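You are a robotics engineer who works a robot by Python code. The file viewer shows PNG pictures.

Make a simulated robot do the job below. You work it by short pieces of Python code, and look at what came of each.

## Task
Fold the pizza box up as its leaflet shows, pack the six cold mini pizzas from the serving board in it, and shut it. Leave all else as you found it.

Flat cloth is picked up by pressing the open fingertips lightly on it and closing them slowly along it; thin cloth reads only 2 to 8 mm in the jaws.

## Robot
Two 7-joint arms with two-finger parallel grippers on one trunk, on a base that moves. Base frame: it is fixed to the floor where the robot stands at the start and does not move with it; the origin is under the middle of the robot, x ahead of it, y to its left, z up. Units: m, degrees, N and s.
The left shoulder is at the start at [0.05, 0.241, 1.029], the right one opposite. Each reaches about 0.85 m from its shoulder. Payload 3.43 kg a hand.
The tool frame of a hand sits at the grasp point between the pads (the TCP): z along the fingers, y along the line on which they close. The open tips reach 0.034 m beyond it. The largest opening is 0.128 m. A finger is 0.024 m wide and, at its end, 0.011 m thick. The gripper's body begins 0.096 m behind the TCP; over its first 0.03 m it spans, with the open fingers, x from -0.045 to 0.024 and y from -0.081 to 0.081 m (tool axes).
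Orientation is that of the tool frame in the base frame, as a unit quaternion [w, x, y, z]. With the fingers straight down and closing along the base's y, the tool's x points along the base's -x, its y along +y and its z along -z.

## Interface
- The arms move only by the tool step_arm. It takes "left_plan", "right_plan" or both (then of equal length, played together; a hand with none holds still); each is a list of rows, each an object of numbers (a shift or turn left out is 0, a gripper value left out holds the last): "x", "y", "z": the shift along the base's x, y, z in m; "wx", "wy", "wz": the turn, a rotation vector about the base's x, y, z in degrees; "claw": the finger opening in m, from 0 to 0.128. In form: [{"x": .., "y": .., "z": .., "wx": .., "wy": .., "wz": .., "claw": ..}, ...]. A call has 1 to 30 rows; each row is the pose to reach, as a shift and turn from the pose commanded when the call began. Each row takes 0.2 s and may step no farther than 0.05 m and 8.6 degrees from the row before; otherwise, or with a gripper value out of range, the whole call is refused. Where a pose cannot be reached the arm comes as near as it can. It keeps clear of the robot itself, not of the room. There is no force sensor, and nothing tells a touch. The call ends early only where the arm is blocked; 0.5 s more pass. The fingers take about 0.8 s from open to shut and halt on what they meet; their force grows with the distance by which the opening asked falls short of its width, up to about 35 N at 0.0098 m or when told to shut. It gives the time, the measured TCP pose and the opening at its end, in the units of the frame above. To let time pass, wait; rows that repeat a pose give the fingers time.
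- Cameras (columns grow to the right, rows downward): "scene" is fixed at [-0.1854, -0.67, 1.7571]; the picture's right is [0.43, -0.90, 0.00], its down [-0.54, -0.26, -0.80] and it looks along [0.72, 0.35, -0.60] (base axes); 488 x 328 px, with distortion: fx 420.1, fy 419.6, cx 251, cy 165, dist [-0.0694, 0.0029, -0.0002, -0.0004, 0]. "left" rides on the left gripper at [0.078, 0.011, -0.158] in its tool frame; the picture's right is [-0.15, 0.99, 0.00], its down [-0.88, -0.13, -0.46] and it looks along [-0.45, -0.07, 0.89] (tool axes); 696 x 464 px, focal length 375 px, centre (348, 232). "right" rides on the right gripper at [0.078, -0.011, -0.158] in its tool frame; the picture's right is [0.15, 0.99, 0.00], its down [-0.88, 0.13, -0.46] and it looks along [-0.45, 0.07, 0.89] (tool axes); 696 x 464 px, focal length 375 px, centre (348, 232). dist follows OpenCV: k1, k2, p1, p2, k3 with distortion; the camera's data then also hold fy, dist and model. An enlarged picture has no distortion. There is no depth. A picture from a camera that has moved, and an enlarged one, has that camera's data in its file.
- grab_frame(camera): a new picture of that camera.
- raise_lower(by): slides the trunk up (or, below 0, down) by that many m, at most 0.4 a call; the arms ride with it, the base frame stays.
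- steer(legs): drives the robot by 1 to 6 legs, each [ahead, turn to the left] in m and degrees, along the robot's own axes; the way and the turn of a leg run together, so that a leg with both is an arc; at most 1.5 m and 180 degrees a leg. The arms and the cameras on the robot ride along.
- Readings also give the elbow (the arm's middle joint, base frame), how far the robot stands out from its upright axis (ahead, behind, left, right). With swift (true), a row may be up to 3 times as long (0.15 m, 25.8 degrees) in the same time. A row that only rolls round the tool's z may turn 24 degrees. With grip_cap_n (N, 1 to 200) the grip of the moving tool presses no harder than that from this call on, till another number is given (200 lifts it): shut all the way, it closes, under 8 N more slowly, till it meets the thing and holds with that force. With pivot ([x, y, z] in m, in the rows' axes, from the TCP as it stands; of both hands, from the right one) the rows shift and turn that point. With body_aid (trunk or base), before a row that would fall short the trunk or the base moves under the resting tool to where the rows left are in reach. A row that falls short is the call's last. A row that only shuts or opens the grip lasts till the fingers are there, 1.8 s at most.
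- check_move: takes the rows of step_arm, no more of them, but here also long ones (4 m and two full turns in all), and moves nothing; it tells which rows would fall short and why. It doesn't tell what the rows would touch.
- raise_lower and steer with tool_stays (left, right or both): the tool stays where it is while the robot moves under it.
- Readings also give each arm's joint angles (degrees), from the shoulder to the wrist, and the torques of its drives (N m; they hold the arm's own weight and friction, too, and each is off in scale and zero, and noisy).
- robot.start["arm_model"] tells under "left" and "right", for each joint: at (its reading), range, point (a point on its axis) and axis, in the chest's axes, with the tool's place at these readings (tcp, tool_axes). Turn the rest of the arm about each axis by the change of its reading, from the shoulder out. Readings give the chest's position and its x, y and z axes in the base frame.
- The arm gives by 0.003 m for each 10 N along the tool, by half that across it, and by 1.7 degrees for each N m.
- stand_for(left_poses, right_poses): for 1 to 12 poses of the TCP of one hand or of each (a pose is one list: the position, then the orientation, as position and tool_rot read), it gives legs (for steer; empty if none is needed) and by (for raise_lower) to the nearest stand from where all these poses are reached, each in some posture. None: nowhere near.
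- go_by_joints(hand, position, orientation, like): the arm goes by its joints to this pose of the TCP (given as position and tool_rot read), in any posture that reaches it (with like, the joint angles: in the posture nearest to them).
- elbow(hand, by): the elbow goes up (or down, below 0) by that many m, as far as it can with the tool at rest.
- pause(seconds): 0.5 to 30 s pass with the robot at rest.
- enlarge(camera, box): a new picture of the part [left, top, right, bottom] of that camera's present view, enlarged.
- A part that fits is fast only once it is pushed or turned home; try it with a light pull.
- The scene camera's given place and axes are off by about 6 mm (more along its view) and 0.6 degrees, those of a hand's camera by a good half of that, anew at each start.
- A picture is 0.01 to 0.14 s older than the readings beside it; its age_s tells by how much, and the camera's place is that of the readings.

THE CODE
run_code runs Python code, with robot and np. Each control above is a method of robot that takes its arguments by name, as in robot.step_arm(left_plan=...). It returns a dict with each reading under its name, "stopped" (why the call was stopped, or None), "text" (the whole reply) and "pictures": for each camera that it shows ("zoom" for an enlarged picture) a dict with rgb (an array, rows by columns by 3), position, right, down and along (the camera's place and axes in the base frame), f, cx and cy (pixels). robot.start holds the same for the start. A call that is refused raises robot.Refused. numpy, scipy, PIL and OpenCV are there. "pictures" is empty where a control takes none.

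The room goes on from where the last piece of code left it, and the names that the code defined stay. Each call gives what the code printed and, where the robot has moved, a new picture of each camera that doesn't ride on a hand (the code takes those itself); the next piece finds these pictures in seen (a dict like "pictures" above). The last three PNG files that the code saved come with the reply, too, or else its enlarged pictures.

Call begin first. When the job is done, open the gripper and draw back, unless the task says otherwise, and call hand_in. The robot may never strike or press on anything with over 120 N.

Request:
begin()

```text
The code runs in /workdir/runs/start0.
time_s: 0.0
left_position: [0.479, 0.0135, 1.0028]
left_tool_rot: [0.0, 0.0, 1.0, 0.0]
left_width: 0.1281
left_joint angles: [103.8, 5.7, -69.5, 67.7, 95.2, -115.2, 65.7]
left_joint torques: [15.0, -0.15, 4.97, -1.46, -0.12, -0.18, 0.0]
left_elbow: [0.3473, 0.2537, 1.1106]
right_position: [0.2747, -0.3439, 1.0686]
right_tool_rot: [0.001, 0.0, 1.0, 0.0]
right_width: 0.1283
right_joint angles: [2.5, 116.7, 38.9, 113.0, -46.0, 111.8, -139.0]
right_joint torques: [3.52, 6.39, 2.78, -5.57, -0.16, 0.09, -0.03]
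right_elbow: [0.0572, -0.5123, 1.1783]
trunk travel left (down, up): [-0.2, 0.201]
robot x, y, heading: [0.0026, 0.0012, 0.1]
stands out: [0.524, 0.28, 0.324, 0.585]
chest position: [0.0001, 0.0004, 1.0291]
chest axes: [[1.0, 0.0, 0.0], [0.0, 1.0, 0.0], [0.0, 0.0, 1.0]]
at 0 s; pictures: scene
```

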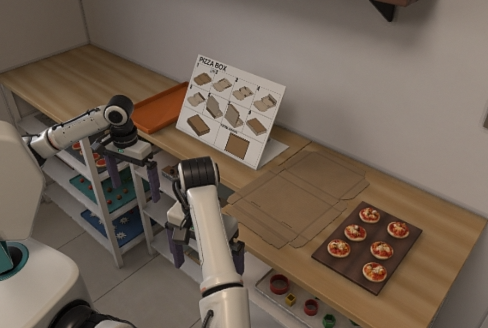

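```python
from PIL import Image
import cv2, json
print(robot.start.keys())
print(robot.start['text'] if 'text' in robot.start else '')
print(robot.start['arm_model'])
def save(p,name):
    Image.fromarray(p['rgb']).save(name)
r=robot.enlarge(camera='scene',box=[170,45,300,175]); save(r['pictures']['zoom'],'a.png'); print(r['pictures']['zoom']['rgb'].shape)
r=robot.enlarge(camera='scene',box=[215,140,435,305]); save(r['pictures']['zoom'],'b.png')
print(r['text'])
```

```text
dict_keys(['stopped', 'text', 'time_s', 'left_position', 'left_tool_rot', 'left_width', 'left_joint angles', 'left_joint torques', 'left_elbow', 'right_position', 'right_tool_rot', 'right_width', 'right_joint angles', 'right_joint torques', 'right_elbow', 'trunk travel left (down, up)', 'robot x, y, heading', 'stands out', 'chest position', 'chest axes', 'pictures', 'arm_model'])
time_s: 0.0
left_position: [0.479, 0.0135, 1.0028]
left_tool_rot: [0.0, 0.0, 1.0, 0.0]
left_width: 0.1281
left_joint angles: [103.8, 5.7, -69.5, 67.7, 95.2, -115.2, 65.7]
left_joint torques: [15.0, -0.15, 4.97, -1.46, -0.12, -0.18, 0.0]
left_elbow: [0.3473, 0.2537, 1.1106]
right_position: [0.2747, -0.3439, 1.0686]
right_tool_rot: [0.001, 0.0, 1.0, 0.0]
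right_width: 0.1283
right_joint angles: [2.5, 116.7, 38.9, 113.0, -46.0, 111.8, -139.0]
right_joint torques: [3.52, 6.39, 2.78, -5.57, -0.16, 0.09, -0.03]
right_elbow: [0.0572, -0.5123, 1.1783]
trunk travel left (down, up): [-0.2, 0.201]
robot x, y, heading: [0.0026, 0.0012, 0.1]
stands out: [0.524, 0.28, 0.324, 0.585]
chest position: [0.0001, 0.0004, 1.0291]
chest axes: [[1.0, 0.0, 0.0], [0.0, 1.0, 0.0], [0.0, 0.0, 1.0]]
{'left': {'at': [103.83, 5.66, -69.51, 67.68, 95.24, -115.17, 65.7], 'range': [[-66.0, 170.0], [-23.0, 147.0], [-147.0, 147.0], [2.0, 144.0], [-164.0, 164.0], [-115.0, 115.0], [-172.0, 172.0]], 'point': [[0.05, 0.1767, 0.0], [0.05, 0.2411, 0.0], [0.1399, 0.2503, 0.0221], [0.3497, 0.2531, 0.081], [0.4033, 0.1828, 0.1235], [0.4793, 0.0145, 0.2102], [0.4793, 0.0146, 0.1552]], 'axis': [[0.0, -1.0, 0.0], [-0.2391, 0.0, 0.971], [-0.9663, -0.0987, -0.2379], [0.2575, -0.3483, -0.9013], [-0.3726, 0.8249, -0.4252], [-0.9113, -0.4116, 0.0], [0.0, -0.0001, 1.0]], 'slides': [False, False, False, False, False, False, False], 'tcp': [0.4793, 0.0146, -0.0258], 'tool_axes': [[-1.0, -0.0001, 0.0], [-0.0001, 1.0, 0.0001], [0.0, 0.0001, -1.0]]}, 'right': {'at': [2.48, 116.68, 38.9, 113.0, -45.99, 111.82, -138.99], 'range': [[-66.0, 170.0], [-23.0, 147.0], [-147.0, 147.0], [2.0, 144.0], [-164.0, 164.0], [-115.0, 115.0], [-172.0, 172.0]], 'point': [[0.05, -0.1768, 0.0], [0.05, -0.2412, 0.0], [0.0482, -0.3242, 0.0417], [0.0591, -0.5125, 0.151], [0.1319, -0.4683, 0.1995], [0.2749, -0.3442, 0.2754], [0.2749, -0.3442, 0.2204]], 'axis': [[0.0, -1.0, 0.0], [-0.9991, 0.0, -0.0432], [-0.0194, -0.8935, 0.4487], [-0.6573, 0.3495, 0.6676], [0.7011, 0.6086, 0.3716], [-0.6555, 0.7552, -0.0002], [0.0, -0.0002, -1.0]], 'slides': [False, False, False, False, False, False, False], 'tcp': [0.2749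, -0.3442, 0.0394], 'tool_axes': [[-1.0, 0.0009, 0.0], [0.0009, 1.0, -0.0002], [0.0, -0.0002, -1.0]]}}
(327, 488, 3)
1.94 times; it has an f, cx and cy of its own
at 0 s; pictures: a.png, b.png
```

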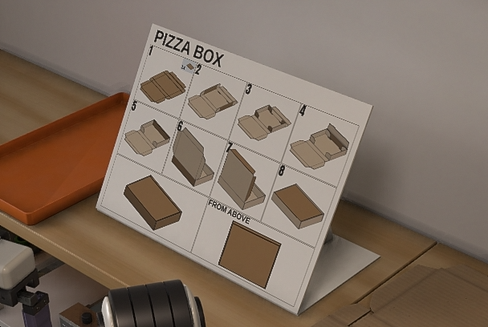

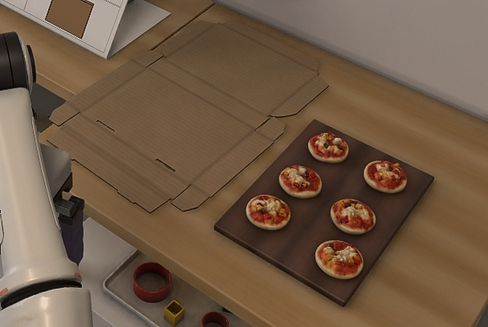

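```python
def zoom(cam,box,name,scale=2):
    r=robot.enlarge(camera=cam,box=box); p=r['pictures']['zoom']
    im=Image.fromarray(p['rgb']); im=im.resize((im.width*scale,im.height*scale),Image.LANCZOS); im.save(name); return p
zoom('scene',[180,60,255,110],'a.png')
zoom('scene',[220,70,295,120],'b.png')
zoom('scene',[178,88,268,148],'c.png')
```

```text
at 0 s; pictures: a.png, b.png, c.png
```

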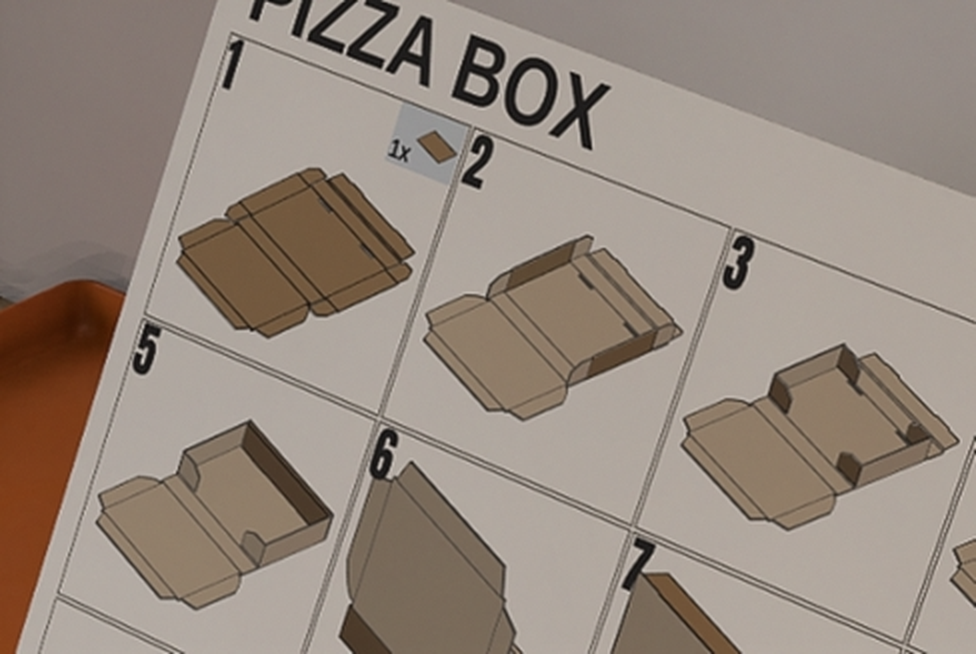

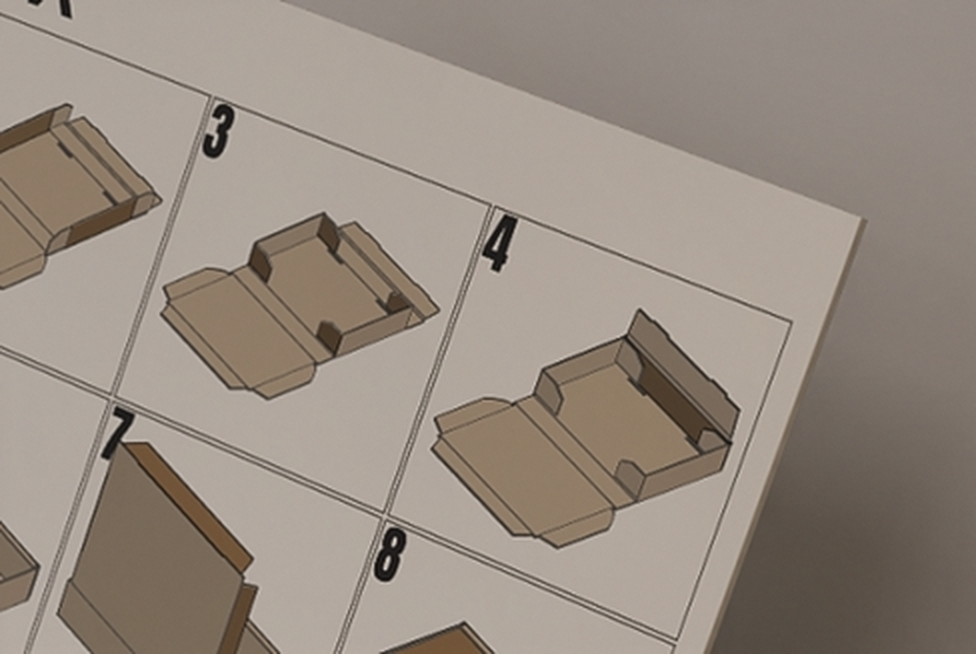

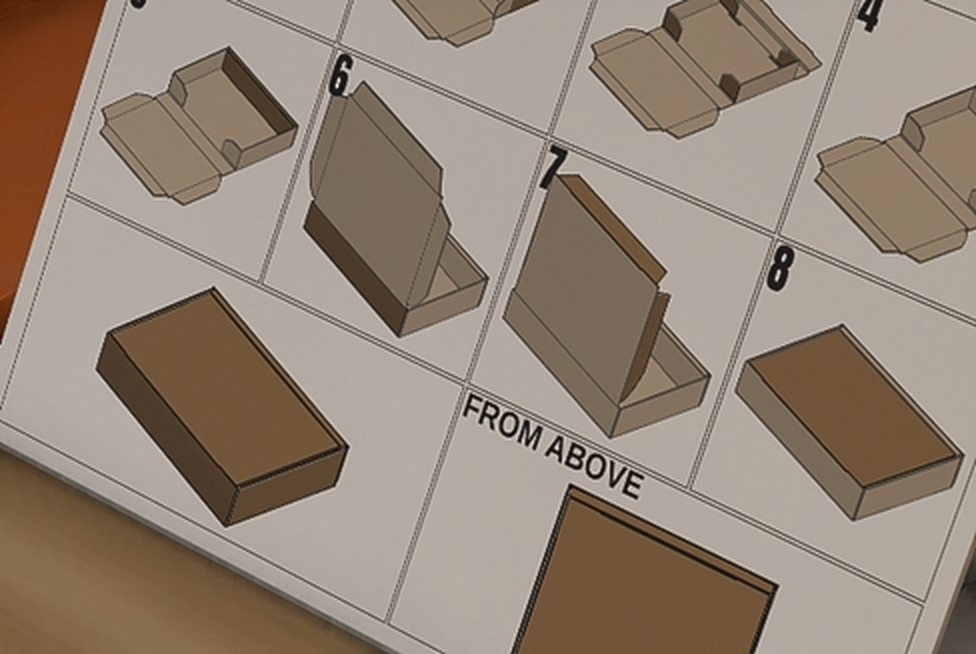

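```python
for c in ['left','right']:
    r=robot.grab_frame(camera=c); p=r['pictures'][c]; save(p,c+'.png')
    print({k:v for k,v in p.items() if k!='rgb'})
r=robot.grab_frame(camera='scene'); p=r['pictures']['scene']; print({k:v for k,v in p.items() if k!='rgb'})
print(r.keys())
zoom('scene',[215,140,375,255],'c.png')
```

```text
{'position': array([0.4005, 0.0271, 1.162 ]), 'right': array([ 1.473e-01,  9.891e-01, -7.000e-04]), 'down': array([ 0.8808, -0.1308,  0.4549]), 'along': array([ 0.4498, -0.0677, -0.8905]), 'f': 375.4, 'cx': 348.0, 'cy': 232.0, 'age_s': 0.046}
{'position': array([ 0.198 , -0.3552,  1.2265]), 'right': array([-1.454e-01,  9.894e-01,  3.000e-04]), 'down': array([0.88  , 0.1293, 0.4569]), 'along': array([ 0.452 ,  0.0668, -0.8895]), 'f': 375.4, 'cx': 348.0, 'cy': 232.0, 'age_s': 0.047}
{'position': array([-0.1854, -0.67  ,  1.7571]), 'right': array([ 0.4322, -0.9018,  0.    ]), 'down': array([-0.541 , -0.2593, -0.8001]), 'along': array([ 0.7215,  0.3458, -0.5999]), 'f': 420.1, 'cx': 251.0, 'cy': 165.0, 'fy': 419.6, 'dist': array([-0.0694,  0.0029, -0.0002, -0.0004,  0.    ]), 'model': 'radial', 'age_s': 0.039}
dict_keys(['stopped', 'text', 'taken', 'pictures'])
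at 0 s; pictures: left.png, right.png, c.png
```

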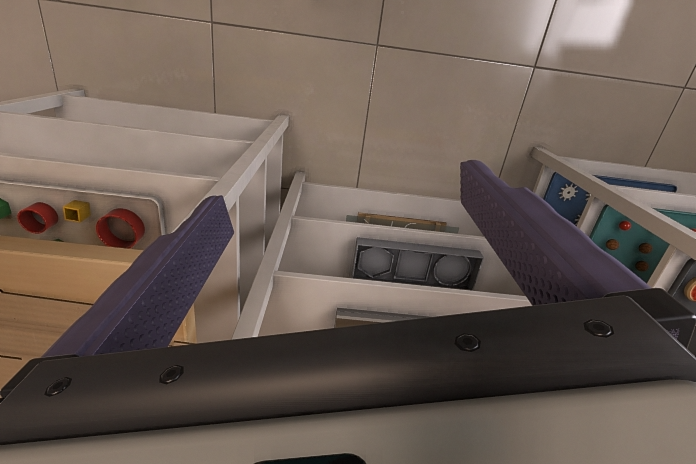

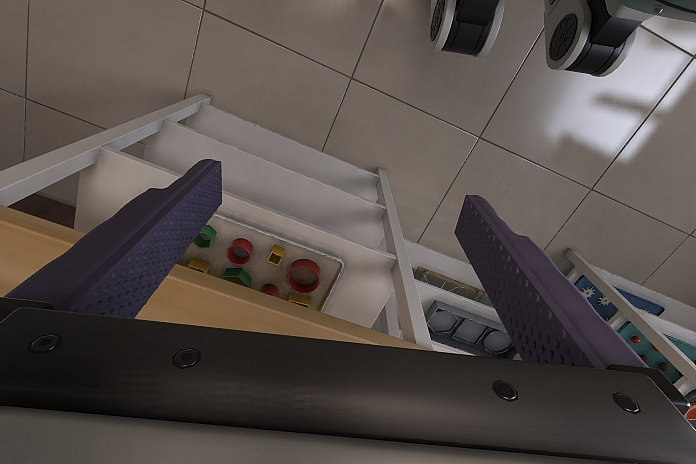

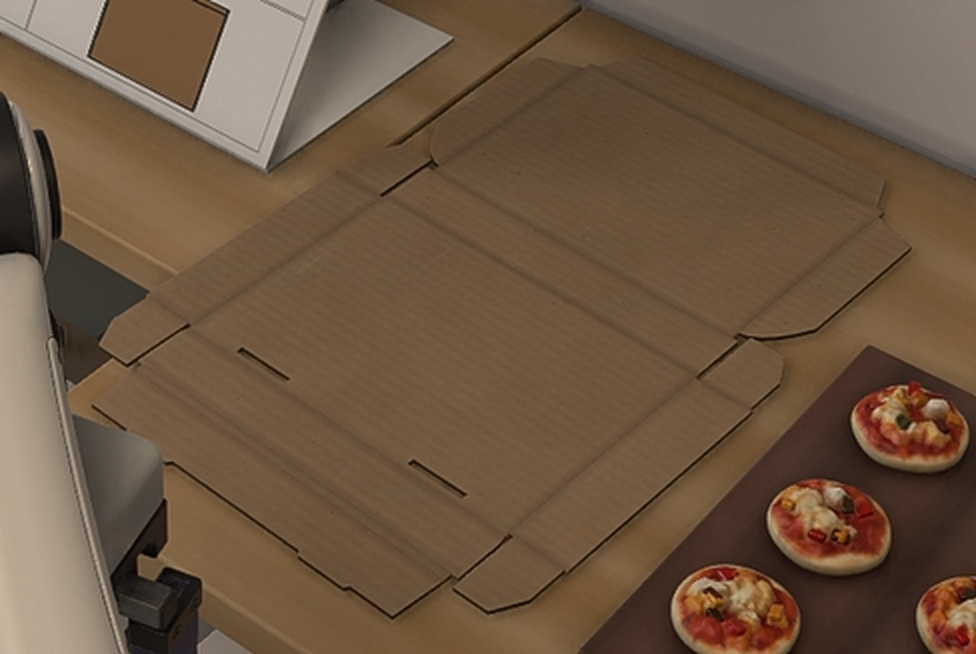

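```python
from scipy.spatial.transform import Rotation as Rot
def ray(p,u,v):
    fx=p['f']; fy=p.get('fy',fx)
    if p.get('dist') is not None:
        K=np.array([[fx,0,p['cx']],[0,fy,p['cy']],[0,0,1]])
        x,y=cv2.undistortPoints(np.array([[[u,v]]],float),K,np.array(p['dist'],float))[0,0]
    else: x,y=(u-p['cx'])/fx,(v-p['cy'])/fy
    d=np.array(p['along'])+x*np.array(p['right'])+y*np.array(p['down'])
    return np.array(p['position'],float),d/np.linalg.norm(d)
def onz(p,u,v,z):
    o,d=ray(p,u,v); return o+d*(z-o[2])/d[2]
def proj(p,X):
    X=np.atleast_2d(np.array(X,float))-np.array(p['position'])
    z=X@np.array(p['along']); x=X@np.array(p['right'])/z; y=X@np.array(p['down'])/z
    if p.get('dist') is not None:
        k1,k2,p1,p2,k3=p['dist']; r2=x*x+y*y; s=1+k1*r2+k2*r2*r2+k3*r2**3
        x,y=x*s+2*p1*x*y+p2*(r2+2*x*x),y*s+p1*(r2+2*y*y)+2*p2*x*y
    return np.stack([p['cx']+p['f']*x,p['cy']+p.get('fy',p['f'])*y],1)
def tri(obs):
    A=np.zeros((3,3));b=np.zeros(3)
    rs=[ray(*o) for o in obs]
    for o,d in rs:
        M=np.eye(3)-np.outer(d,d);A+=M;b+=M@o
    X=np.linalg.solve(A,b)
    return X,[float(np.linalg.norm(np.cross(X-o,d))) for o,d in rs]
np.set_printoptions(precision=4,suppress=True)
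pz=robot.enlarge(camera='scene',box=[215,140,375,255])['pictures']['zoom']
pts={'slotL0':(238,349),'slotR1':(466,494),'baseFL':(189,326),'baseFR':(509,537),'baseBL':(383,196),'baseBR':(698,379),'lidBL':(434,163),'lidBR':(742,339),'lidFR':(880,215),'lidFL':(590,67),'rollR':(393,616),'rollL':(93,405)}
for z in [0.75,0.8,0.85]:
    print(z)
    for k,(u,v) in pts.items(): print(' ',k,onz(pz,u/2,v/2,z))
```

```text
0.75
  slotL0 [ 0.8285 -0.1851  0.75  ]
  slotR1 [ 0.7713 -0.362   0.75  ]
  baseFL [ 0.8348 -0.1472  0.75  ]
  baseFR [ 0.7496 -0.397   0.75  ]
  baseBL [ 1.0133 -0.2072  0.75  ]
  baseBR [ 0.9276 -0.4566  0.75  ]
  lidBL [ 1.0633 -0.2249  0.75  ]
  lidBR [ 0.9761 -0.471   0.75  ]
  lidFR [ 1.1403 -0.5204  0.75  ]
  lidFL [ 1.2221 -0.2855  0.75  ]
  rollR [ 0.6648 -0.3596  0.75  ]
  rollL [ 0.7432 -0.1266  0.75  ]
0.8
  slotL0 [ 0.7781 -0.2091  0.8   ]
  slotR1 [ 0.7238 -0.3773  0.8   ]
  baseFL [ 0.7841 -0.1731  0.8   ]
  baseFR [ 0.7032 -0.4106  0.8   ]
  baseBL [ 0.9538 -0.2301  0.8   ]
  baseBR [ 0.8723 -0.4672  0.8   ]
  lidBL [ 1.0013 -0.247   0.8   ]
  lidBR [ 0.9184 -0.4808  0.8   ]
  lidFR [ 1.0744 -0.5279  0.8   ]
  lidFL [ 1.1522 -0.3046  0.8   ]
  rollR [ 0.6226 -0.375   0.8   ]
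  rollL [ 0.6971 -0.1536  0.8   ]
0.85
  slotL0 [ 0.7278 -0.2332  0.85  ]
  slotR1 [ 0.6763 -0.3926  0.85  ]
  baseFL [ 0.7335 -0.1991  0.85  ]
  baseFR [ 0.6568 -0.4241  0.85  ]
  baseBL [ 0.8943 -0.2531  0.85  ]
  baseBR [ 0.817  -0.4778  0.85  ]
  lidBL [ 0.9393 -0.2691  0.85  ]
  lidBR [ 0.8607 -0.4907  0.85  ]
  lidFR [ 1.0086 -0.5353  0.85  ]
  lidFL [ 1.0824 -0.3236  0.85  ]
  rollR [ 0.5804 -0.3904  0.85  ]
  rollL [ 0.651  -0.1806  0.85  ]
at 0 s; pictures: 011_zoom.png
```

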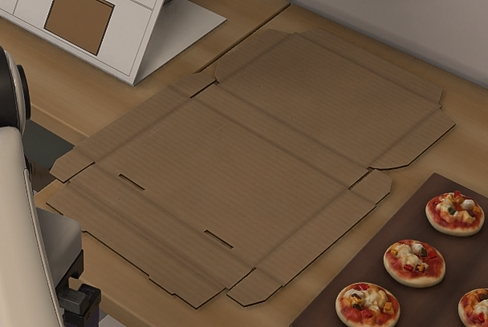

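```python
import time
def q2R(q): return Rot.from_quat([q[1],q[2],q[3],q[0]])
def R2q(R):
    x,y,z,w=R.as_quat(); return [float(w),float(x),float(y),float(z)]
last=dict(robot.start)
cmd={}
def sync(hands=('left','right')):
    for h in hands: cmd[h]=[np.array(last[h+'_position'],float),q2R(last[h+'_tool_rot'])]
sync()
def upd(r):
    for k,v in r.items():
        if k not in('pictures',): last[k]=v
    return r
def meas(h): return np.array(last[h+'_position'],float),q2R(last[h+'_tool_rot'])
def play(paths,claws=None,quiet=False,**kw):
    # paths: {hand:[(pos,R[,claw]),...]} equal lengths
    n=len(next(iter(paths.values())))
    r=None
    for i in range(0,n,30):
        args={}
        for h,P in paths.items():
            p0,R0=cmd[h]; rows=[]
            for e in P[i:i+30]:
                d=e[0]-p0; w=np.degrees((e[1]*R0.inv()).as_rotvec())
                row=dict(x=float(d[0]),y=float(d[1]),z=float(d[2]),wx=float(w[0]),wy=float(w[1]),wz=float(w[2]))
                if len(e)>2 and e[2] is not None: row['claw']=float(e[2])
                rows.append(row)
            args[h+'_plan']=rows
        r=upd(robot.step_arm(**args,**kw))
        for h,P in paths.items():
            e=P[i:i+30][-1]; cmd[h]=[np.array(e[0],float),e[1]]
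        if r['stopped']:
            print('STOPPED',r['stopped']); print(r['text']); sync(list(paths)); return r
    if not quiet:
        for h in paths:
            p,R=meas(h); print(h,'at',p,'err mm',np.round((p-cmd[h][0])*1000,1),'rot err',round(np.degrees((R*cmd[h][1].inv()).magnitude()),2),'w',last[h+'_width'])
    return r
def seg(a,b,step=0.03,rstep=6,n=None,claw=None):
    d=np.linalg.norm(b[0]-a[0]); rv=(b[1]*a[1].inv()).as_rotvec(); ang=np.degrees(np.linalg.norm(rv))
    if n is None: n=max(1,int(np.ceil(d/step-1e-9)),int(np.ceil(ang/rstep-1e-9)))
    return [(a[0]+(b[0]-a[0])*t/n,Rot.from_rotvec(rv*t/n)*a[1],claw) for t in range(1,n+1)]
def move(h,pos=None,R=None,claw=None,step=0.03,rstep=6,**kw):
    b=[cmd[h][0] if pos is None else np.array(pos,float),cmd[h][1] if R is None else R]
    return play({h:seg(cmd[h],b,step,rstep,claw=claw)},**kw)
def grab(c,name=None,scale=1):
    p=robot.grab_frame(camera=c)['pictures'][c]
    if name:
        im=Image.fromarray(p['rgb'])
        if scale!=1: im=im.resize((int(im.width*scale),int(im.height*scale)),Image.LANCZOS)
        im.save(name)
    return p
DOWN=q2R([0,0,1,0])
Rz=lambda a:Rot.from_euler('z',a,degrees=True)
Ry=lambda a:Rot.from_euler('y',a,degrees=True)
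Rx=lambda a:Rot.from_euler('x',a,degrees=True)
r=move('right',[0.62,-0.36,1.13],Rz(-19)*Ry(-22)*DOWN)
print(r['text'])
pR1=grab('right','right.png',1.5)
```

```text
right at [ 0.5934 -0.3585  1.1239] err mm [-26.6   1.5  -6.1] rot err 2.39 w 0.1283
time_s: 3.3
left_position: [0.479, 0.0134, 1.0027]
left_tool_rot: [0.0, 0.0, 1.0, 0.0]
left_width: 0.1281
left_joint angles: [103.9, 5.6, -69.5, 67.6, 95.3, -115.2, 65.7]
left_joint torques: [14.15, 0.36, 5.14, -1.57, -0.16, -0.19, 0.01]
left_elbow: [0.35, 0.2538, 1.1099]
right_position: [0.5934, -0.3585, 1.1239]
right_tool_rot: [0.172, 0.15, 0.973, -0.029]
right_width: 0.1283
right_joint angles: [-54.9, 147.1, 88.0, 48.2, -90.6, 105.4, -149.3]
right_joint torques: [12.83, 2.31, 2.29, -0.92, -0.27, -0.26, 0.0]
right_elbow: [0.2747, -0.3951, 1.1849]
right hand out of reach, approached as far as the arm can: row 12 (row 12: joint 2 at its end (1 is at the shoulder); short by 0.025 m and 2.0 degrees)
right joints allow a turn about the tool's z of: [320.0, -20.0]
trunk travel left (down, up): [-0.2, 0.201]
robot x, y, heading: [0.0026, 0.0012, 0.1]
stands out: [0.638, 0.28, 0.323, 0.45]
chest position: [0.0009, -0.0014, 1.0284]
chest axes: [[1.0, 0.0, 0.0], [0.0, 1.0, 0.0001], [0.0, -0.0001, 1.0]]
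at 3 s; pictures: scene, right.png
```

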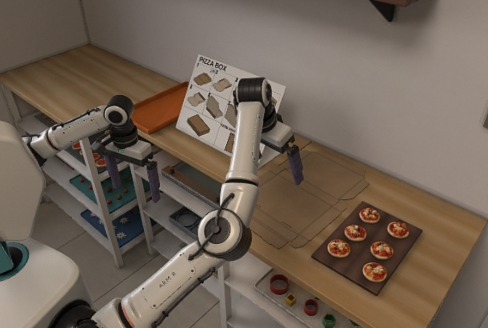

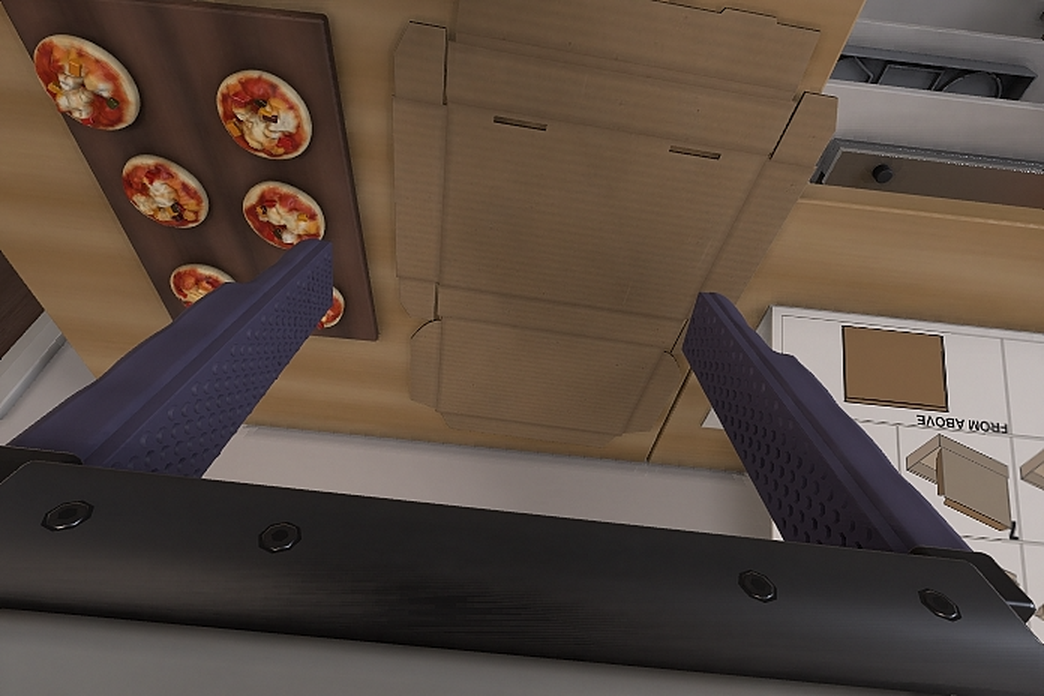

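```python
sync()
pairs={'slotR_out':((466,494),(494,119)),'slotR_in':((411,462),(546,127)),'slotL_in':((289,380),(669,149)),'slotL_out':((238,349),(720,156)),
'baseFR':((509,537),(445,103)),'baseFL':((189,326),(770,158)),'baseBR':((698,379),(437,285)),'lidBR':((742,339),(440,320)),'rollL':((93,405),(820,30)),'tabFL':((131,364),(805,92))}
for k,(a,b) in pairs.items():
    X,e=tri([(pz,a[0]/2,a[1]/2),(pR1,b[0]/1.5,b[1]/1.5)]); print(k,X,np.round(e,4))
print(robot.step_arm.__doc__)
print([m for m in dir(robot) if not m.startswith('_')])
```

```text
slotR_out [ 0.6343 -0.4005  0.8873] [0.0065 0.0065]
slotR_in [ 0.6432 -0.367   0.8887] [0.0058 0.0058]
slotL_in [ 0.6618 -0.2893  0.9014] [0.0051 0.0051]
slotL_out [ 0.6658 -0.2583  0.9091] [0.0042 0.0042]
baseFR [ 0.6204 -0.4302  0.883 ] [0.0055 0.0055]
baseFL [ 0.6685 -0.2284  0.9128] [0.0035 0.0035]
baseBR [ 0.7808 -0.4819  0.8747] [0.0064 0.0064]
lidBR [ 0.8298 -0.4936  0.8682] [0.0067 0.0067]
rollL [ 0.598  -0.2098  0.9073] [0.0016 0.0016]
tabFL [ 0.6285 -0.2148  0.9133] [0.003 0.003]
None
['Refused', 'start']
at 3 s; pictures: none, as the robot has not moved
```

```python
_play=play
def play(paths,quiet=False,**kw):
    n=len(next(iter(paths.values())))
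    r=None
    for i in range(0,n,30):
        args={}
        for h,P in paths.items():
            p0,R0=cmd[h]; rows=[]
            for e in P[i:i+30]:
                d=e[0]-p0; w=np.degrees((e[1]*R0.inv()).as_rotvec())
                row=dict(x=float(d[0]),y=float(d[1]),z=float(d[2]),wx=float(w[0]),wy=float(w[1]),wz=float(w[2]))
                if len(e)>2 and e[2] is not None: row['claw']=float(e[2])
                rows.append(row)
            args[h+'_plan']=rows
        r=upd(robot.step_arm(**args,**kw))
        for h,P in paths.items():
            e=P[i:i+30][-1]; cmd[h]=[np.array(e[0],float),e[1]]
        if r['stopped'] or 'out of reach' in r['text']:
            print('!!! STOPPED/SHORT',r['stopped']); print(r['text']); sync(list(paths)); r['bad']=True; return r
    if not quiet:
        for h in paths:
            p,R=meas(h); print(h,'at',p,'err mm',np.round((p-cmd[h][0])*1000,1),'rot err',round(np.degrees((R*cmd[h][1].inv()).magnitude()),2),'w',last[h+'_width'])
    r['bad']=False
    return r
r=move('right',[0.50,-0.58,1.10],Rz(0)*Ry(-18)*DOWN)
pR2=grab('right','right.png',1.5)
```

```text
!!! STOPPED/SHORT None
time_s: 4.9
left_position: [0.4789, 0.0138, 1.0028]
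left_tool_rot: [0.0, 0.0, 1.0, 0.0]
left_width: 0.1281
left_joint angles: [103.9, 5.6, -69.5, 67.6, 95.3, -115.2, 65.7]
left_joint torques: [15.14, -0.28, 5.1, -1.16, -0.09, -0.11, -0.04]
left_elbow: [0.35, 0.2538, 1.1099]
right_position: [0.5389, -0.4904, 1.1117]
right_tool_rot: [0.168, 0.065, 0.984, -0.011]
right_width: 0.1283
right_joint angles: [-50.7, 129.5, 84.7, 51.9, -88.8, 105.8, -172.3]
right_joint torques: [10.58, 5.19, 2.46, -0.98, -0.36, -0.18, 0.02]
right_elbow: [0.2178, -0.4686, 1.1604]
right hand out of reach, approached as far as the arm can: row 6 (row 6: joint 7 at its end (1 is at the shoulder); short by 0.017 m and 1.0 degrees)
right joints allow a turn about the tool's z of: [340.0, 0.0]
trunk travel left (down, up): [-0.2, 0.201]
robot x, y, heading: [0.0026, 0.0012, 0.1]
stands out: [0.57, 0.28, 0.324, 0.572]
chest position: [0.0008, -0.0012, 1.0287]
chest axes: [[1.0, 0.0, 0.0001], [0.0, 1.0, -0.0002], [-0.0001, 0.0002, 1.0]]
at 5 s; pictures: scene, right.png
```

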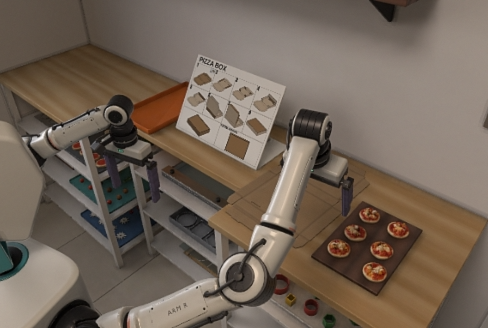

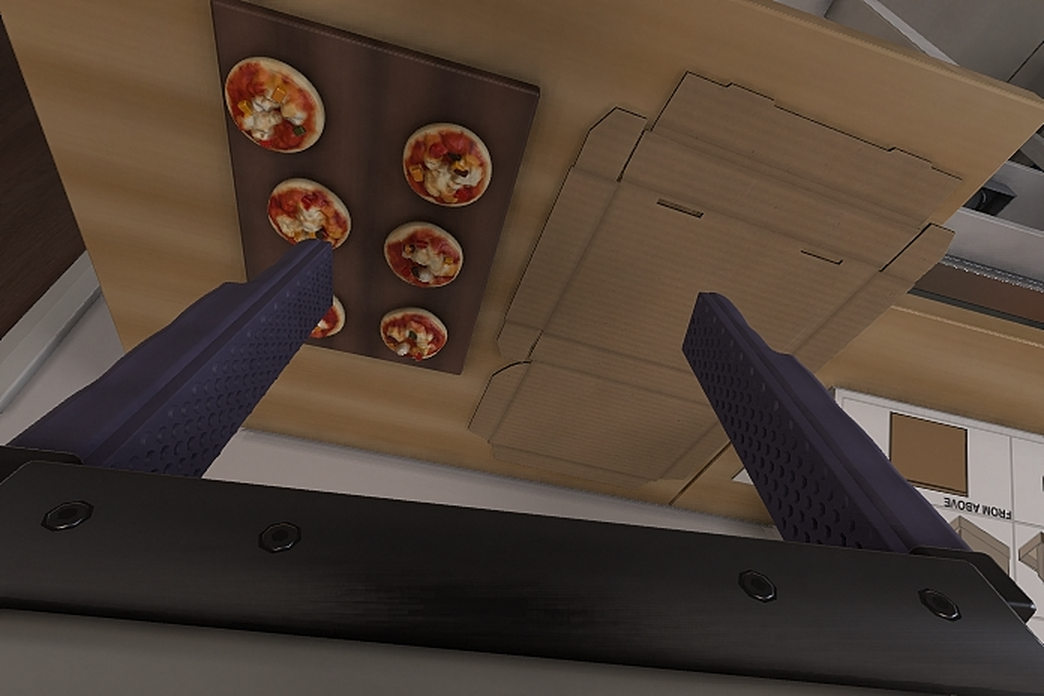

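```python
pairs={'slotR_out':((494,119),(657,201)),'slotR_in':((546,127),(703,215)),'slotL_in':((669,149),(801,253)),'slotL_out':((720,156),(842,262)),
'baseFR':((445,103),(619,181)),'baseFL':((770,158),(880,272)),'baseBR':((437,285),(542,331)),'lidBR':((440,320),(529,361)),'rollL':((820,30),(963,179)),'tabFL':((805,92),(932,223)),'boardFL':((328,14),(540,87)),'boardBL':((378,340),(461,374))}
for k,(a,b) in pairs.items():
    X,e=tri([(pR1,a[0]/1.5,a[1]/1.5),(pR2,b[0]/1.5,b[1]/1.5)]); print(k,X,np.round(e,4))
ps=seen['scene']
for z in [0.83,0.85,0.87]:
  print(z)
  for k,(u,v) in {'edge1':(770,0),'edge2':(1040,98),'step':(908,292),'ledge':(1040,325),'backseam':(670,505),'rightback':(125,350),'rightside':(0,10),'leafFR':(835,390)}.items(): print(' ',k,onz(pR2,u/1.5,v/1.5,z))
```

```text
slotR_out [ 0.6407 -0.4006  0.8604] [0.0002 0.0002]
slotR_in [ 0.6499 -0.3648  0.8634] [0.0006 0.0006]
slotL_in [ 0.679  -0.2808  0.8649] [0.0006 0.0006]
slotL_out [ 0.6898 -0.2441  0.8619] [0.0006 0.0006]
baseFR [ 0.6239 -0.4314  0.8627] [0.0001 0.0001]
baseFL [ 0.6985 -0.2087  0.8601] [0.0004 0.0004]
baseBR [ 0.7811 -0.4821  0.8631] [0.001 0.001]
lidBR [ 0.8286 -0.4935  0.8584] [0.001 0.001]
rollL [ 0.6141 -0.1916  0.8619] [0.0006 0.0006]
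tabFL [ 0.6515 -0.1932  0.8612] [0.0009 0.0009]
boardFL [ 0.5605 -0.491   0.8584] [0. 0.]
boardBL [ 0.8439 -0.5617  0.8649] [0.0001 0.0001]
0.83
  edge1 [ 0.5147 -0.35    0.83  ]
  edge2 [ 0.5691 -0.1498  0.83  ]
  step [ 0.7433 -0.1517  0.83  ]
  ledge [ 0.777  -0.0125  0.83  ]
  backseam [ 1.1539 -0.2848  0.83  ]
  rightback [ 0.869  -0.9415  0.83  ]
  rightside [ 0.532  -0.8545  0.83  ]
  leafFR [ 0.8839 -0.1599  0.83  ]
0.85
  edge1 [ 0.5096 -0.3566  0.85  ]
  edge2 [ 0.5613 -0.1663  0.85  ]
  step [ 0.727  -0.1681  0.85  ]
  ledge [ 0.759  -0.0358  0.85  ]
  backseam [ 1.1173 -0.2947  0.85  ]
  rightback [ 0.8465 -0.919   0.85  ]
  rightside [ 0.5261 -0.8363  0.85  ]
  leafFR [ 0.8607 -0.1759  0.85  ]
0.87
  edge1 [ 0.5045 -0.3633  0.87  ]
  edge2 [ 0.5535 -0.1828  0.87  ]
  step [ 0.7106 -0.1846  0.87  ]
  ledge [ 0.741  -0.0591  0.87  ]
  backseam [ 1.0807 -0.3046  0.87  ]
  rightback [ 0.824  -0.8966  0.87  ]
  rightside [ 0.5201 -0.8181  0.87  ]
  leafFR [ 0.8374 -0.1919  0.87  ]
at 5 s; pictures: none, as the robot has not moved
```

```python
AM=robot.start['arm_model']
def fk_chest(h,q,all=False):
    m=AM[h]; R=np.eye(3); t=np.zeros(3); P=[];A=[]
    for i in range(7):
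        a=np.array(m['axis'][i]); a=a/np.linalg.norm(a); p=np.array(m['point'][i])
        P.append(R@p+t); A.append(R@a)
        Ri=Rot.from_rotvec(a*np.radians(q[i]-m['at'][i])).as_matrix()
        t=R@(p-Ri@p)+t; R=R@Ri
    pos=R@np.array(m['tcp'])+t; Rt=R@np.array(m['tool_axes']).T
    return (pos,Rt,np.array(P),np.array(A)) if all else (pos,Rt)
def chest(): return np.array(last['chest position']),np.array(last['chest axes']).T
def fk(h,q,ch=None):
    c,C=ch or chest(); p,R,P,A=fk_chest(h,q,True); return c+C@p,C@R,c+P@C.T,A@C.T
p,R,P,A=fk('right',last['right_joint angles']); print(p,last['right_position'],R2q(Rot.from_matrix(R)),last['right_tool_rot'])
for h in ['left','right']:
    p,R,P,A=fk_chest(h,[0]*7,True); print(h,p,R,P,A,sep='\n')
r=upd(robot.raise_lower(by=0.18)); print(r['text']); sync()
pL=grab('left','left.png',1.5)
```

```text
[ 0.5396 -0.4921  1.1134] [0.5389, -0.4904, 1.1117] [0.1690911996539584, 0.0642442935595058, 0.9834460985975071, -0.010705517174222667] [0.168, 0.065, 0.984, -0.011]
left
[ 0.0499  0.2413 -0.8461]
[[-1.      0.0001  0.0001]
 [ 0.0001  1.      0.0001]
 [-0.0001  0.0001 -1.    ]]
[[ 0.05    0.1767  0.    ]
 [ 0.05    0.2411  0.    ]
 [ 0.05    0.2411 -0.093 ]
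 [ 0.07    0.2412 -0.31  ]
 [ 0.05    0.2412 -0.4061]
 [ 0.0499  0.2412 -0.6101]
 [ 0.0499  0.2413 -0.6651]]
[[ 0.     -1.      0.    ]
 [ 1.      0.      0.0001]
 [-0.     -0.0001  1.    ]
 [-0.     -1.     -0.0001]
 [-0.     -0.0001  1.    ]
 [-0.0001 -1.     -0.0001]
 [-0.0001 -0.0001  1.    ]]
right
[ 0.0499 -0.2412 -0.8459]
[[-1.     -0.0002 -0.0001]
 [-0.0002  1.     -0.0001]
 [ 0.0001 -0.0001 -1.    ]]
[[ 0.05   -0.1768  0.    ]
 [ 0.05   -0.2412  0.    ]
 [ 0.05   -0.2412 -0.0929]
 [ 0.07   -0.2412 -0.31  ]
 [ 0.0501 -0.2412 -0.4059]
 [ 0.0499 -0.2412 -0.6099]
 [ 0.0499 -0.2412 -0.6649]]
[[ 0.     -1.      0.    ]
 [-1.      0.      0.0001]
 [-0.0001 -0.0001 -1.    ]
 [ 0.0001 -1.      0.0001]
 [-0.0002 -0.     -1.    ]
 [ 0.0002 -1.      0.0001]
 [-0.0001 -0.0001 -1.    ]]
time_s: 7.8
left_position: [0.4797, 0.0136, 1.1829]
left_tool_rot: [0.0, 0.0, 1.0, 0.0]
left_width: 0.1281
left_joint angles: [104.0, 5.7, -69.7, 67.6, 95.5, -115.1, 65.7]
left_joint torques: [15.04, -0.55, 5.18, -1.52, -0.05, -0.3, -0.07]
left_elbow: [0.3476, 0.2542, 1.2884]
right_position: [0.5395, -0.491, 1.2913]
right_tool_rot: [0.167, 0.065, 0.984, -0.011]
right_width: 0.1283
right_joint angles: [-50.8, 129.6, 84.8, 51.8, -88.9, 105.9, -172.2]
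right_joint torques: [10.68, 5.36, 2.84, -1.1, -0.2, -0.23, -0.06]
right_elbow: [0.2157, -0.4672, 1.34]
trunk travel left (down, up): [-0.38, 0.021]
robot x, y, heading: [0.0026, 0.0012, 0.1]
stands out: [0.57, 0.28, 0.324, 0.572]
chest position: [0.0003, -0.0005, 1.2076]
chest axes: [[1.0, 0.0, -0.0001], [0.0, 1.0, 0.0], [0.0001, 0.0, 1.0]]
at 8 s; pictures: scene, left.png
```

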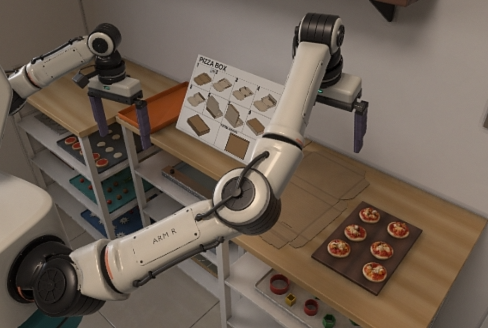

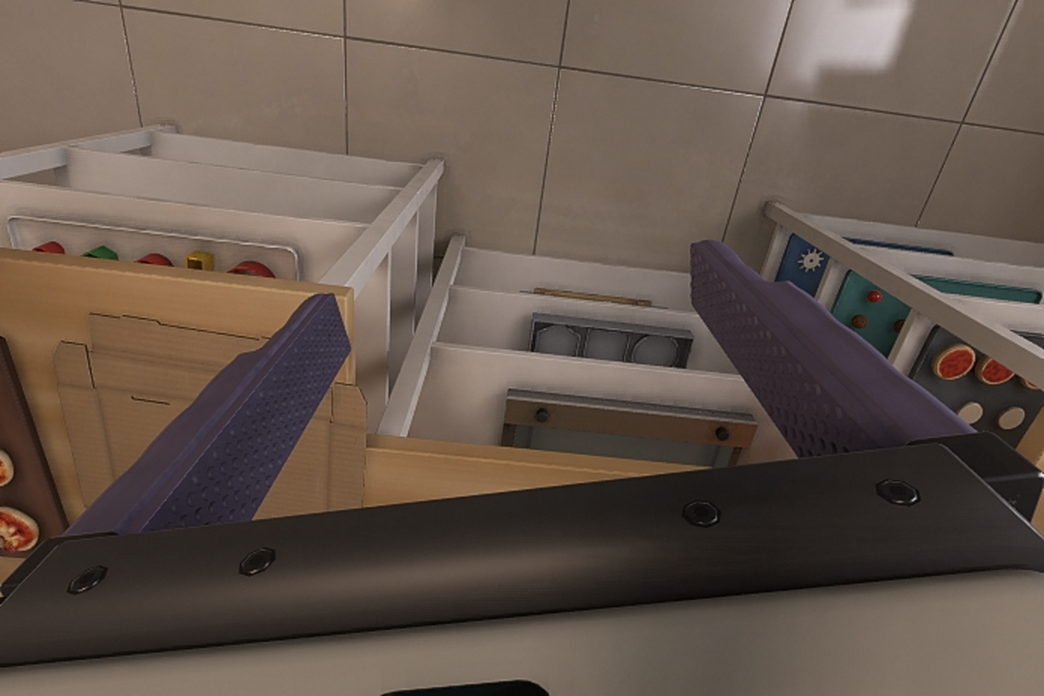

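```python
th=np.radians(-15); nT=np.array([np.cos(th),np.sin(th),0]); tT=np.array([-np.sin(th),np.cos(th),0])
for k,(u,v,z) in {'leg1':(438,158,0),'leg2':(168,124,0),'leg3':(458,236,0),'leg4':(770,203,0),'corner':(352,288,0.86),'e':(0,248,0.86),'step':(367,436,0.86),'le':(700,465,0.86)}.items():
    X=onz(pL,u/1.5,v/1.5,z); print(k,X,X@nT,X@tT)
from scipy.optimize import least_squares
RNG=np.array(AM['left']['range'])
def ik(h,pos,R,q0,ch=None,w=0.002,margin=2):
    Rm=R.as_matrix(); q0=np.clip(np.array(q0,float),RNG[:,0]+margin+1e-3,RNG[:,1]-margin-1e-3)
    ch=ch or chest()
    q=q0.copy()
    for it in range(60):
        p,Rt,P,A=fk(h,q,ch)
        e=np.r_[pos-p,0.2*Rot.from_matrix(Rm@Rt.T).as_rotvec()]
        if np.linalg.norm(e)<2e-4: break
        J=np.vstack([np.cross(A,p-P).T,0.2*A.T])
        act=np.ones(7,bool)
        for _ in range(4):
            Ja=J*act; dq=Ja.T@np.linalg.solve(Ja@Ja.T+1e-4*np.eye(6),e)
            hit=((q<=RNG[:,0]+margin+1e-6)&(dq<0))|((q>=RNG[:,1]-margin-1e-6)&(dq>0))
            if not hit.any(): break
            act&=~hit
        s=min(1,0.4/max(1e-9,np.abs(dq).max()))
        q=np.clip(q+np.degrees(dq*s),RNG[:,0]+margin,RNG[:,1]-margin)
    return q,float(np.linalg.norm(e))
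def iks(h,pos,R,ch=None,n=40,seed=0):
    rs=np.random.RandomState(seed); out=[]
    for i in range(n):
        q,e=ik(h,np.array(pos,float),R,rs.uniform(RNG[:,0],RNG[:,1]),ch)
        if e<1e-3:
            mg=np.min(np.minimum(q-RNG[:,0],RNG[:,1]-q)); out.append((mg,q,fk(h,q,ch)[2][3]))
    out.sort(key=lambda x:-x[0]); return out
t0=time.time()
ch0=(np.array([0,0,1.2]),np.eye(3))
for h,s in [('right',-1),('left',1)]:
  for yaw in [0,90,180,-90]:
    o=iks(h,[0.45,0.1*s,0.9],Rz(yaw)*DOWN,ch0,n=20)
    print(h,yaw,len(o))
    for m,q,e in o[:3]: print('   ',round(m),np.round(q),e)
print(time.time()-t0)
```

```text
leg1 [ 0.5699 -0.1947  0.    ] 0.6008526956677013 -0.04060997235709177
leg2 [ 0.4108 -0.7731  0.    ] 0.5969383831358226 -0.6404156912382828
leg3 [ 0.7545 -0.1856  0.    ] 0.776847474065831 0.01604844976164043
leg4 [0.7846 0.5588 0.    ] 0.6131909151433905 0.7428194874425854
corner [ 0.5613 -0.1546  0.86  ] 0.5821592467955751 -0.004091925591619255
e [ 0.4796 -0.4503  0.86  ] 0.579831083481969 -0.31081703831097285
step [ 0.7226 -0.1856  0.86  ] 0.7460476969764754 0.0077198278529787305
le [0.8115 0.157  0.86  ] 0.7431970889223294 0.3617182597371675
right 0 7
    20 [  72.   28.  -78.   98. -106.   95. -112.] [ 0.3194 -0.3699  1.1143]
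    15 [  66.   27.  -72.   98.   70. -100.   66.] [ 0.3139 -0.3645  1.0921]
    11 [  61.   25.  -65.   98.   65. -104.   64.] [ 0.3073 -0.3561  1.0692]
right 90 3
    15 [  66.   27.  -71.   98.   69. -100.  -24.] [ 0.313  -0.3633  1.0887]
    12 [ 115.   16. -135.   98.  -67.   52.  155.] [ 0.3306 -0.3115  1.3131]
    4 [  54.   21.  -55.   98.   58. -111.  -29.] [ 0.296  -0.3385  1.0372]
right 180 8
    25 [  77.   29.  -85.   98. -102.   90.   69.] [ 0.3242 -0.3731  1.1376]
    13 [ 114.   16. -134.   98.  -67.   53.   65.] [ 0.3309 -0.3133  1.3112]
    12 [  63.   26.  -67.   98.   67. -103. -115.] [ 0.3097 -0.3592  1.077 ]
right -90 6
    7 [  58.   23.  -60.   98.   62. -108.  153.] [ 0.302  -0.3482  1.0532]
    6 [ 119.   11. -141.   98.  -58.   46.  -29.] [ 0.3258 -0.2879  1.3351]
    4 [  55.   22.  -56.   98. -122.  111.  -29.] [ 0.2967 -0.3397  1.039 ]
left 0 7
    20 [  72.   28.  -79.   98. -105.   95. -112.] [0.3198 0.3704 1.1162]
    15 [  66.   27.  -71.   98.   70. -100.   66.] [0.3136 0.3641 1.091 ]
    11 [  61.   25.  -65.   98.   65. -104.   64.] [0.3073 0.3561 1.0692]
left 90 6
    7 [  58.   23.  -60.   98.   62. -108.  153.] [0.302  0.3482 1.0532]
    6 [ 119.   11. -141.   98.  -58.   46.  -29.] [0.3258 0.288  1.3352]
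    4 [  55.   22.  -56.   98. -122.  111.  -29.] [0.2967 0.3399 1.039 ]
left 180 8
    25 [  77.   29.  -85.   98. -102.   90.   69.] [0.3242 0.3732 1.1377]
    13 [ 114.   16. -134.   98.  -67.   53.   65.] [0.3309 0.3135 1.3112]
    12 [  63.   26.  -67.   98.   67. -103. -115.] [0.3097 0.3592 1.077 ]
left -90 3
    15 [  66.   27.  -71.   98.   69. -100.  -24.] [0.313  0.3633 1.0886]
    12 [ 115.   16. -135.   98.  -67.   52.  155.] [0.3306 0.3116 1.3132]
    4 [  54.   21.  -55.   98.   58. -111.  -29.] [0.2961 0.3386 1.0373]
5.633366107940674
at 8 s; pictures: none, as the robot has not moved
```

```python
def gj(h,pos,R,like=None):
    kw=dict(hand=h,position=[float(x) for x in pos],orientation=R2q(R))
    if like is not None: kw['like']=[float(x) for x in like]
    r=upd(robot.go_by_joints(**kw)); sync([h])
    print(h,'gj',r['stopped'],last[h+'_position'],last[h+'_joint angles'],last[h+'_elbow']); 
    if r['stopped']: print(r['text'])
    return r
o=iks('right',[0.40,-0.22,1.17],DOWN,n=30)
for m,q,e in o[:6]: print('   ',round(m),np.round(q),e)
c=[x for x in o if x[1][5]<0][0]
r=gj('right',[0.40,-0.22,1.17],DOWN,c[1])
r=move('left',[0.42,0.16,1.17])
print(r['text'])
```

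```text
25 [ 144.   43. -122.  105.  -52.   90. -129.] [ 0.1978 -0.4423  1.3933]
    22 [ 141.   45. -117.  105.  -55.   93. -127.] [ 0.2052 -0.4476  1.3811]
    9 [-34. 138.  55. 105. 129. -88.  49.] [ 0.1929 -0.4379  1.4017]
    9 [ -57.  132.   86.  105.  117. -104.   59.] [ 0.237  -0.4597  1.3263]
    9 [ 119.   48.  -89.  105.  -65.  106. -119.] [ 0.2441 -0.4599  1.3139]
    9 [-33. 138.  53. 105. 130. -88.  49.] [ 0.1907 -0.4358  1.4053]
right gj None [0.3987, -0.2197, 1.1706] [-31.8, 138.5, 52.3, 105.5, 130.2, -86.8, 48.3] [0.189, -0.4328, 1.408]
left at [0.4186 0.1611 1.1709] err mm [-1.4  1.1  0.9] rot err 0.16 w 0.1281
time_s: 15.0
left_position: [0.4186, 0.1611, 1.1709]
left_tool_rot: [0.001, 0.0, 1.0, -0.001]
left_width: 0.1281
left_joint angles: [117.3, 37.9, -88.8, 99.2, 114.6, -103.6, 64.6]
left_joint torques: [11.28, -2.28, 5.17, -3.72, -0.12, -0.24, 0.01]
left_elbow: [0.2774, 0.4183, 1.3276]
right_position: [0.3989, -0.2198, 1.1706]
right_tool_rot: [0.002, -0.003, 1.0, 0.002]
right_width: 0.1283
right_joint angles: [-31.8, 138.5, 52.3, 105.4, 130.2, -86.9, 48.2]
right_joint torques: [8.56, 3.09, 3.18, -5.78, -0.26, 0.05, 0.03]
right_elbow: [0.1875, -0.4339, 1.4101]
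left joints allow a turn about the tool's z of: [240.0, -130.0]
trunk travel left (down, up): [-0.38, 0.021]
robot x, y, heading: [0.0026, 0.0012, 0.1]
stands out: [0.464, 0.28, 0.476, 0.508]
chest position: [-0.0001, 0.0006, 1.2082]
chest axes: [[1.0, 0.0, 0.0], [0.0, 1.0, 0.0], [0.0, 0.0, 1.0]]
at 15 s; pictures: scene
```

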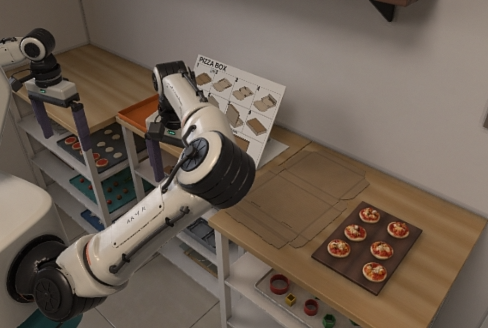

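```python
tgt=0.21*nT-0.17*tT
x,y,hd=last['robot x, y, heading']
d=tgt[:2]-[x,y]; a=np.degrees(np.arctan2(d[1],d[0]))
r=upd(robot.steer(legs=[[0,float(a-hd)],[float(np.linalg.norm(d)),0],[0,float(-15-a)]])); print(r['text']); sync()
pL=grab('left','left.png',1.5); pR=grab('right','right.png',1.5)
```

```text
time_s: 21.5
left_position: [0.6047, -0.1715, 1.1698]
left_tool_rot: [0.0, 0.126, 0.992, 0.0]
left_width: 0.1281
left_joint angles: [117.2, 37.6, -88.7, 98.9, 114.6, -103.8, 64.6]
left_joint torques: [12.14, -1.76, 5.43, -2.96, -0.15, -0.14, -0.03]
left_elbow: [0.5316, 0.1078, 1.3272]
right_position: [0.4889, -0.5347, 1.171]
right_tool_rot: [0.0, 0.125, 0.992, 0.001]
right_width: 0.1283
right_joint angles: [-31.8, 138.6, 52.2, 105.3, 130.3, -87.0, 48.0]
right_joint torques: [8.64, 2.45, 3.28, -5.84, -0.12, 0.06, -0.01]
right_elbow: [0.2311, -0.6909, 1.4132]
trunk travel left (down, up): [-0.38, 0.021]
robot x, y, heading: [0.1578, -0.2204, -14.3]
stands out: [0.465, 0.28, 0.475, 0.508]
chest position: [0.158, -0.2226, 1.2082]
chest axes: [[0.9677, -0.2519, 0.0], [0.2519, 0.9677, -0.0001], [0.0, 0.0001, 1.0]]
at 21 s; pictures: scene, left.png, right.png
```

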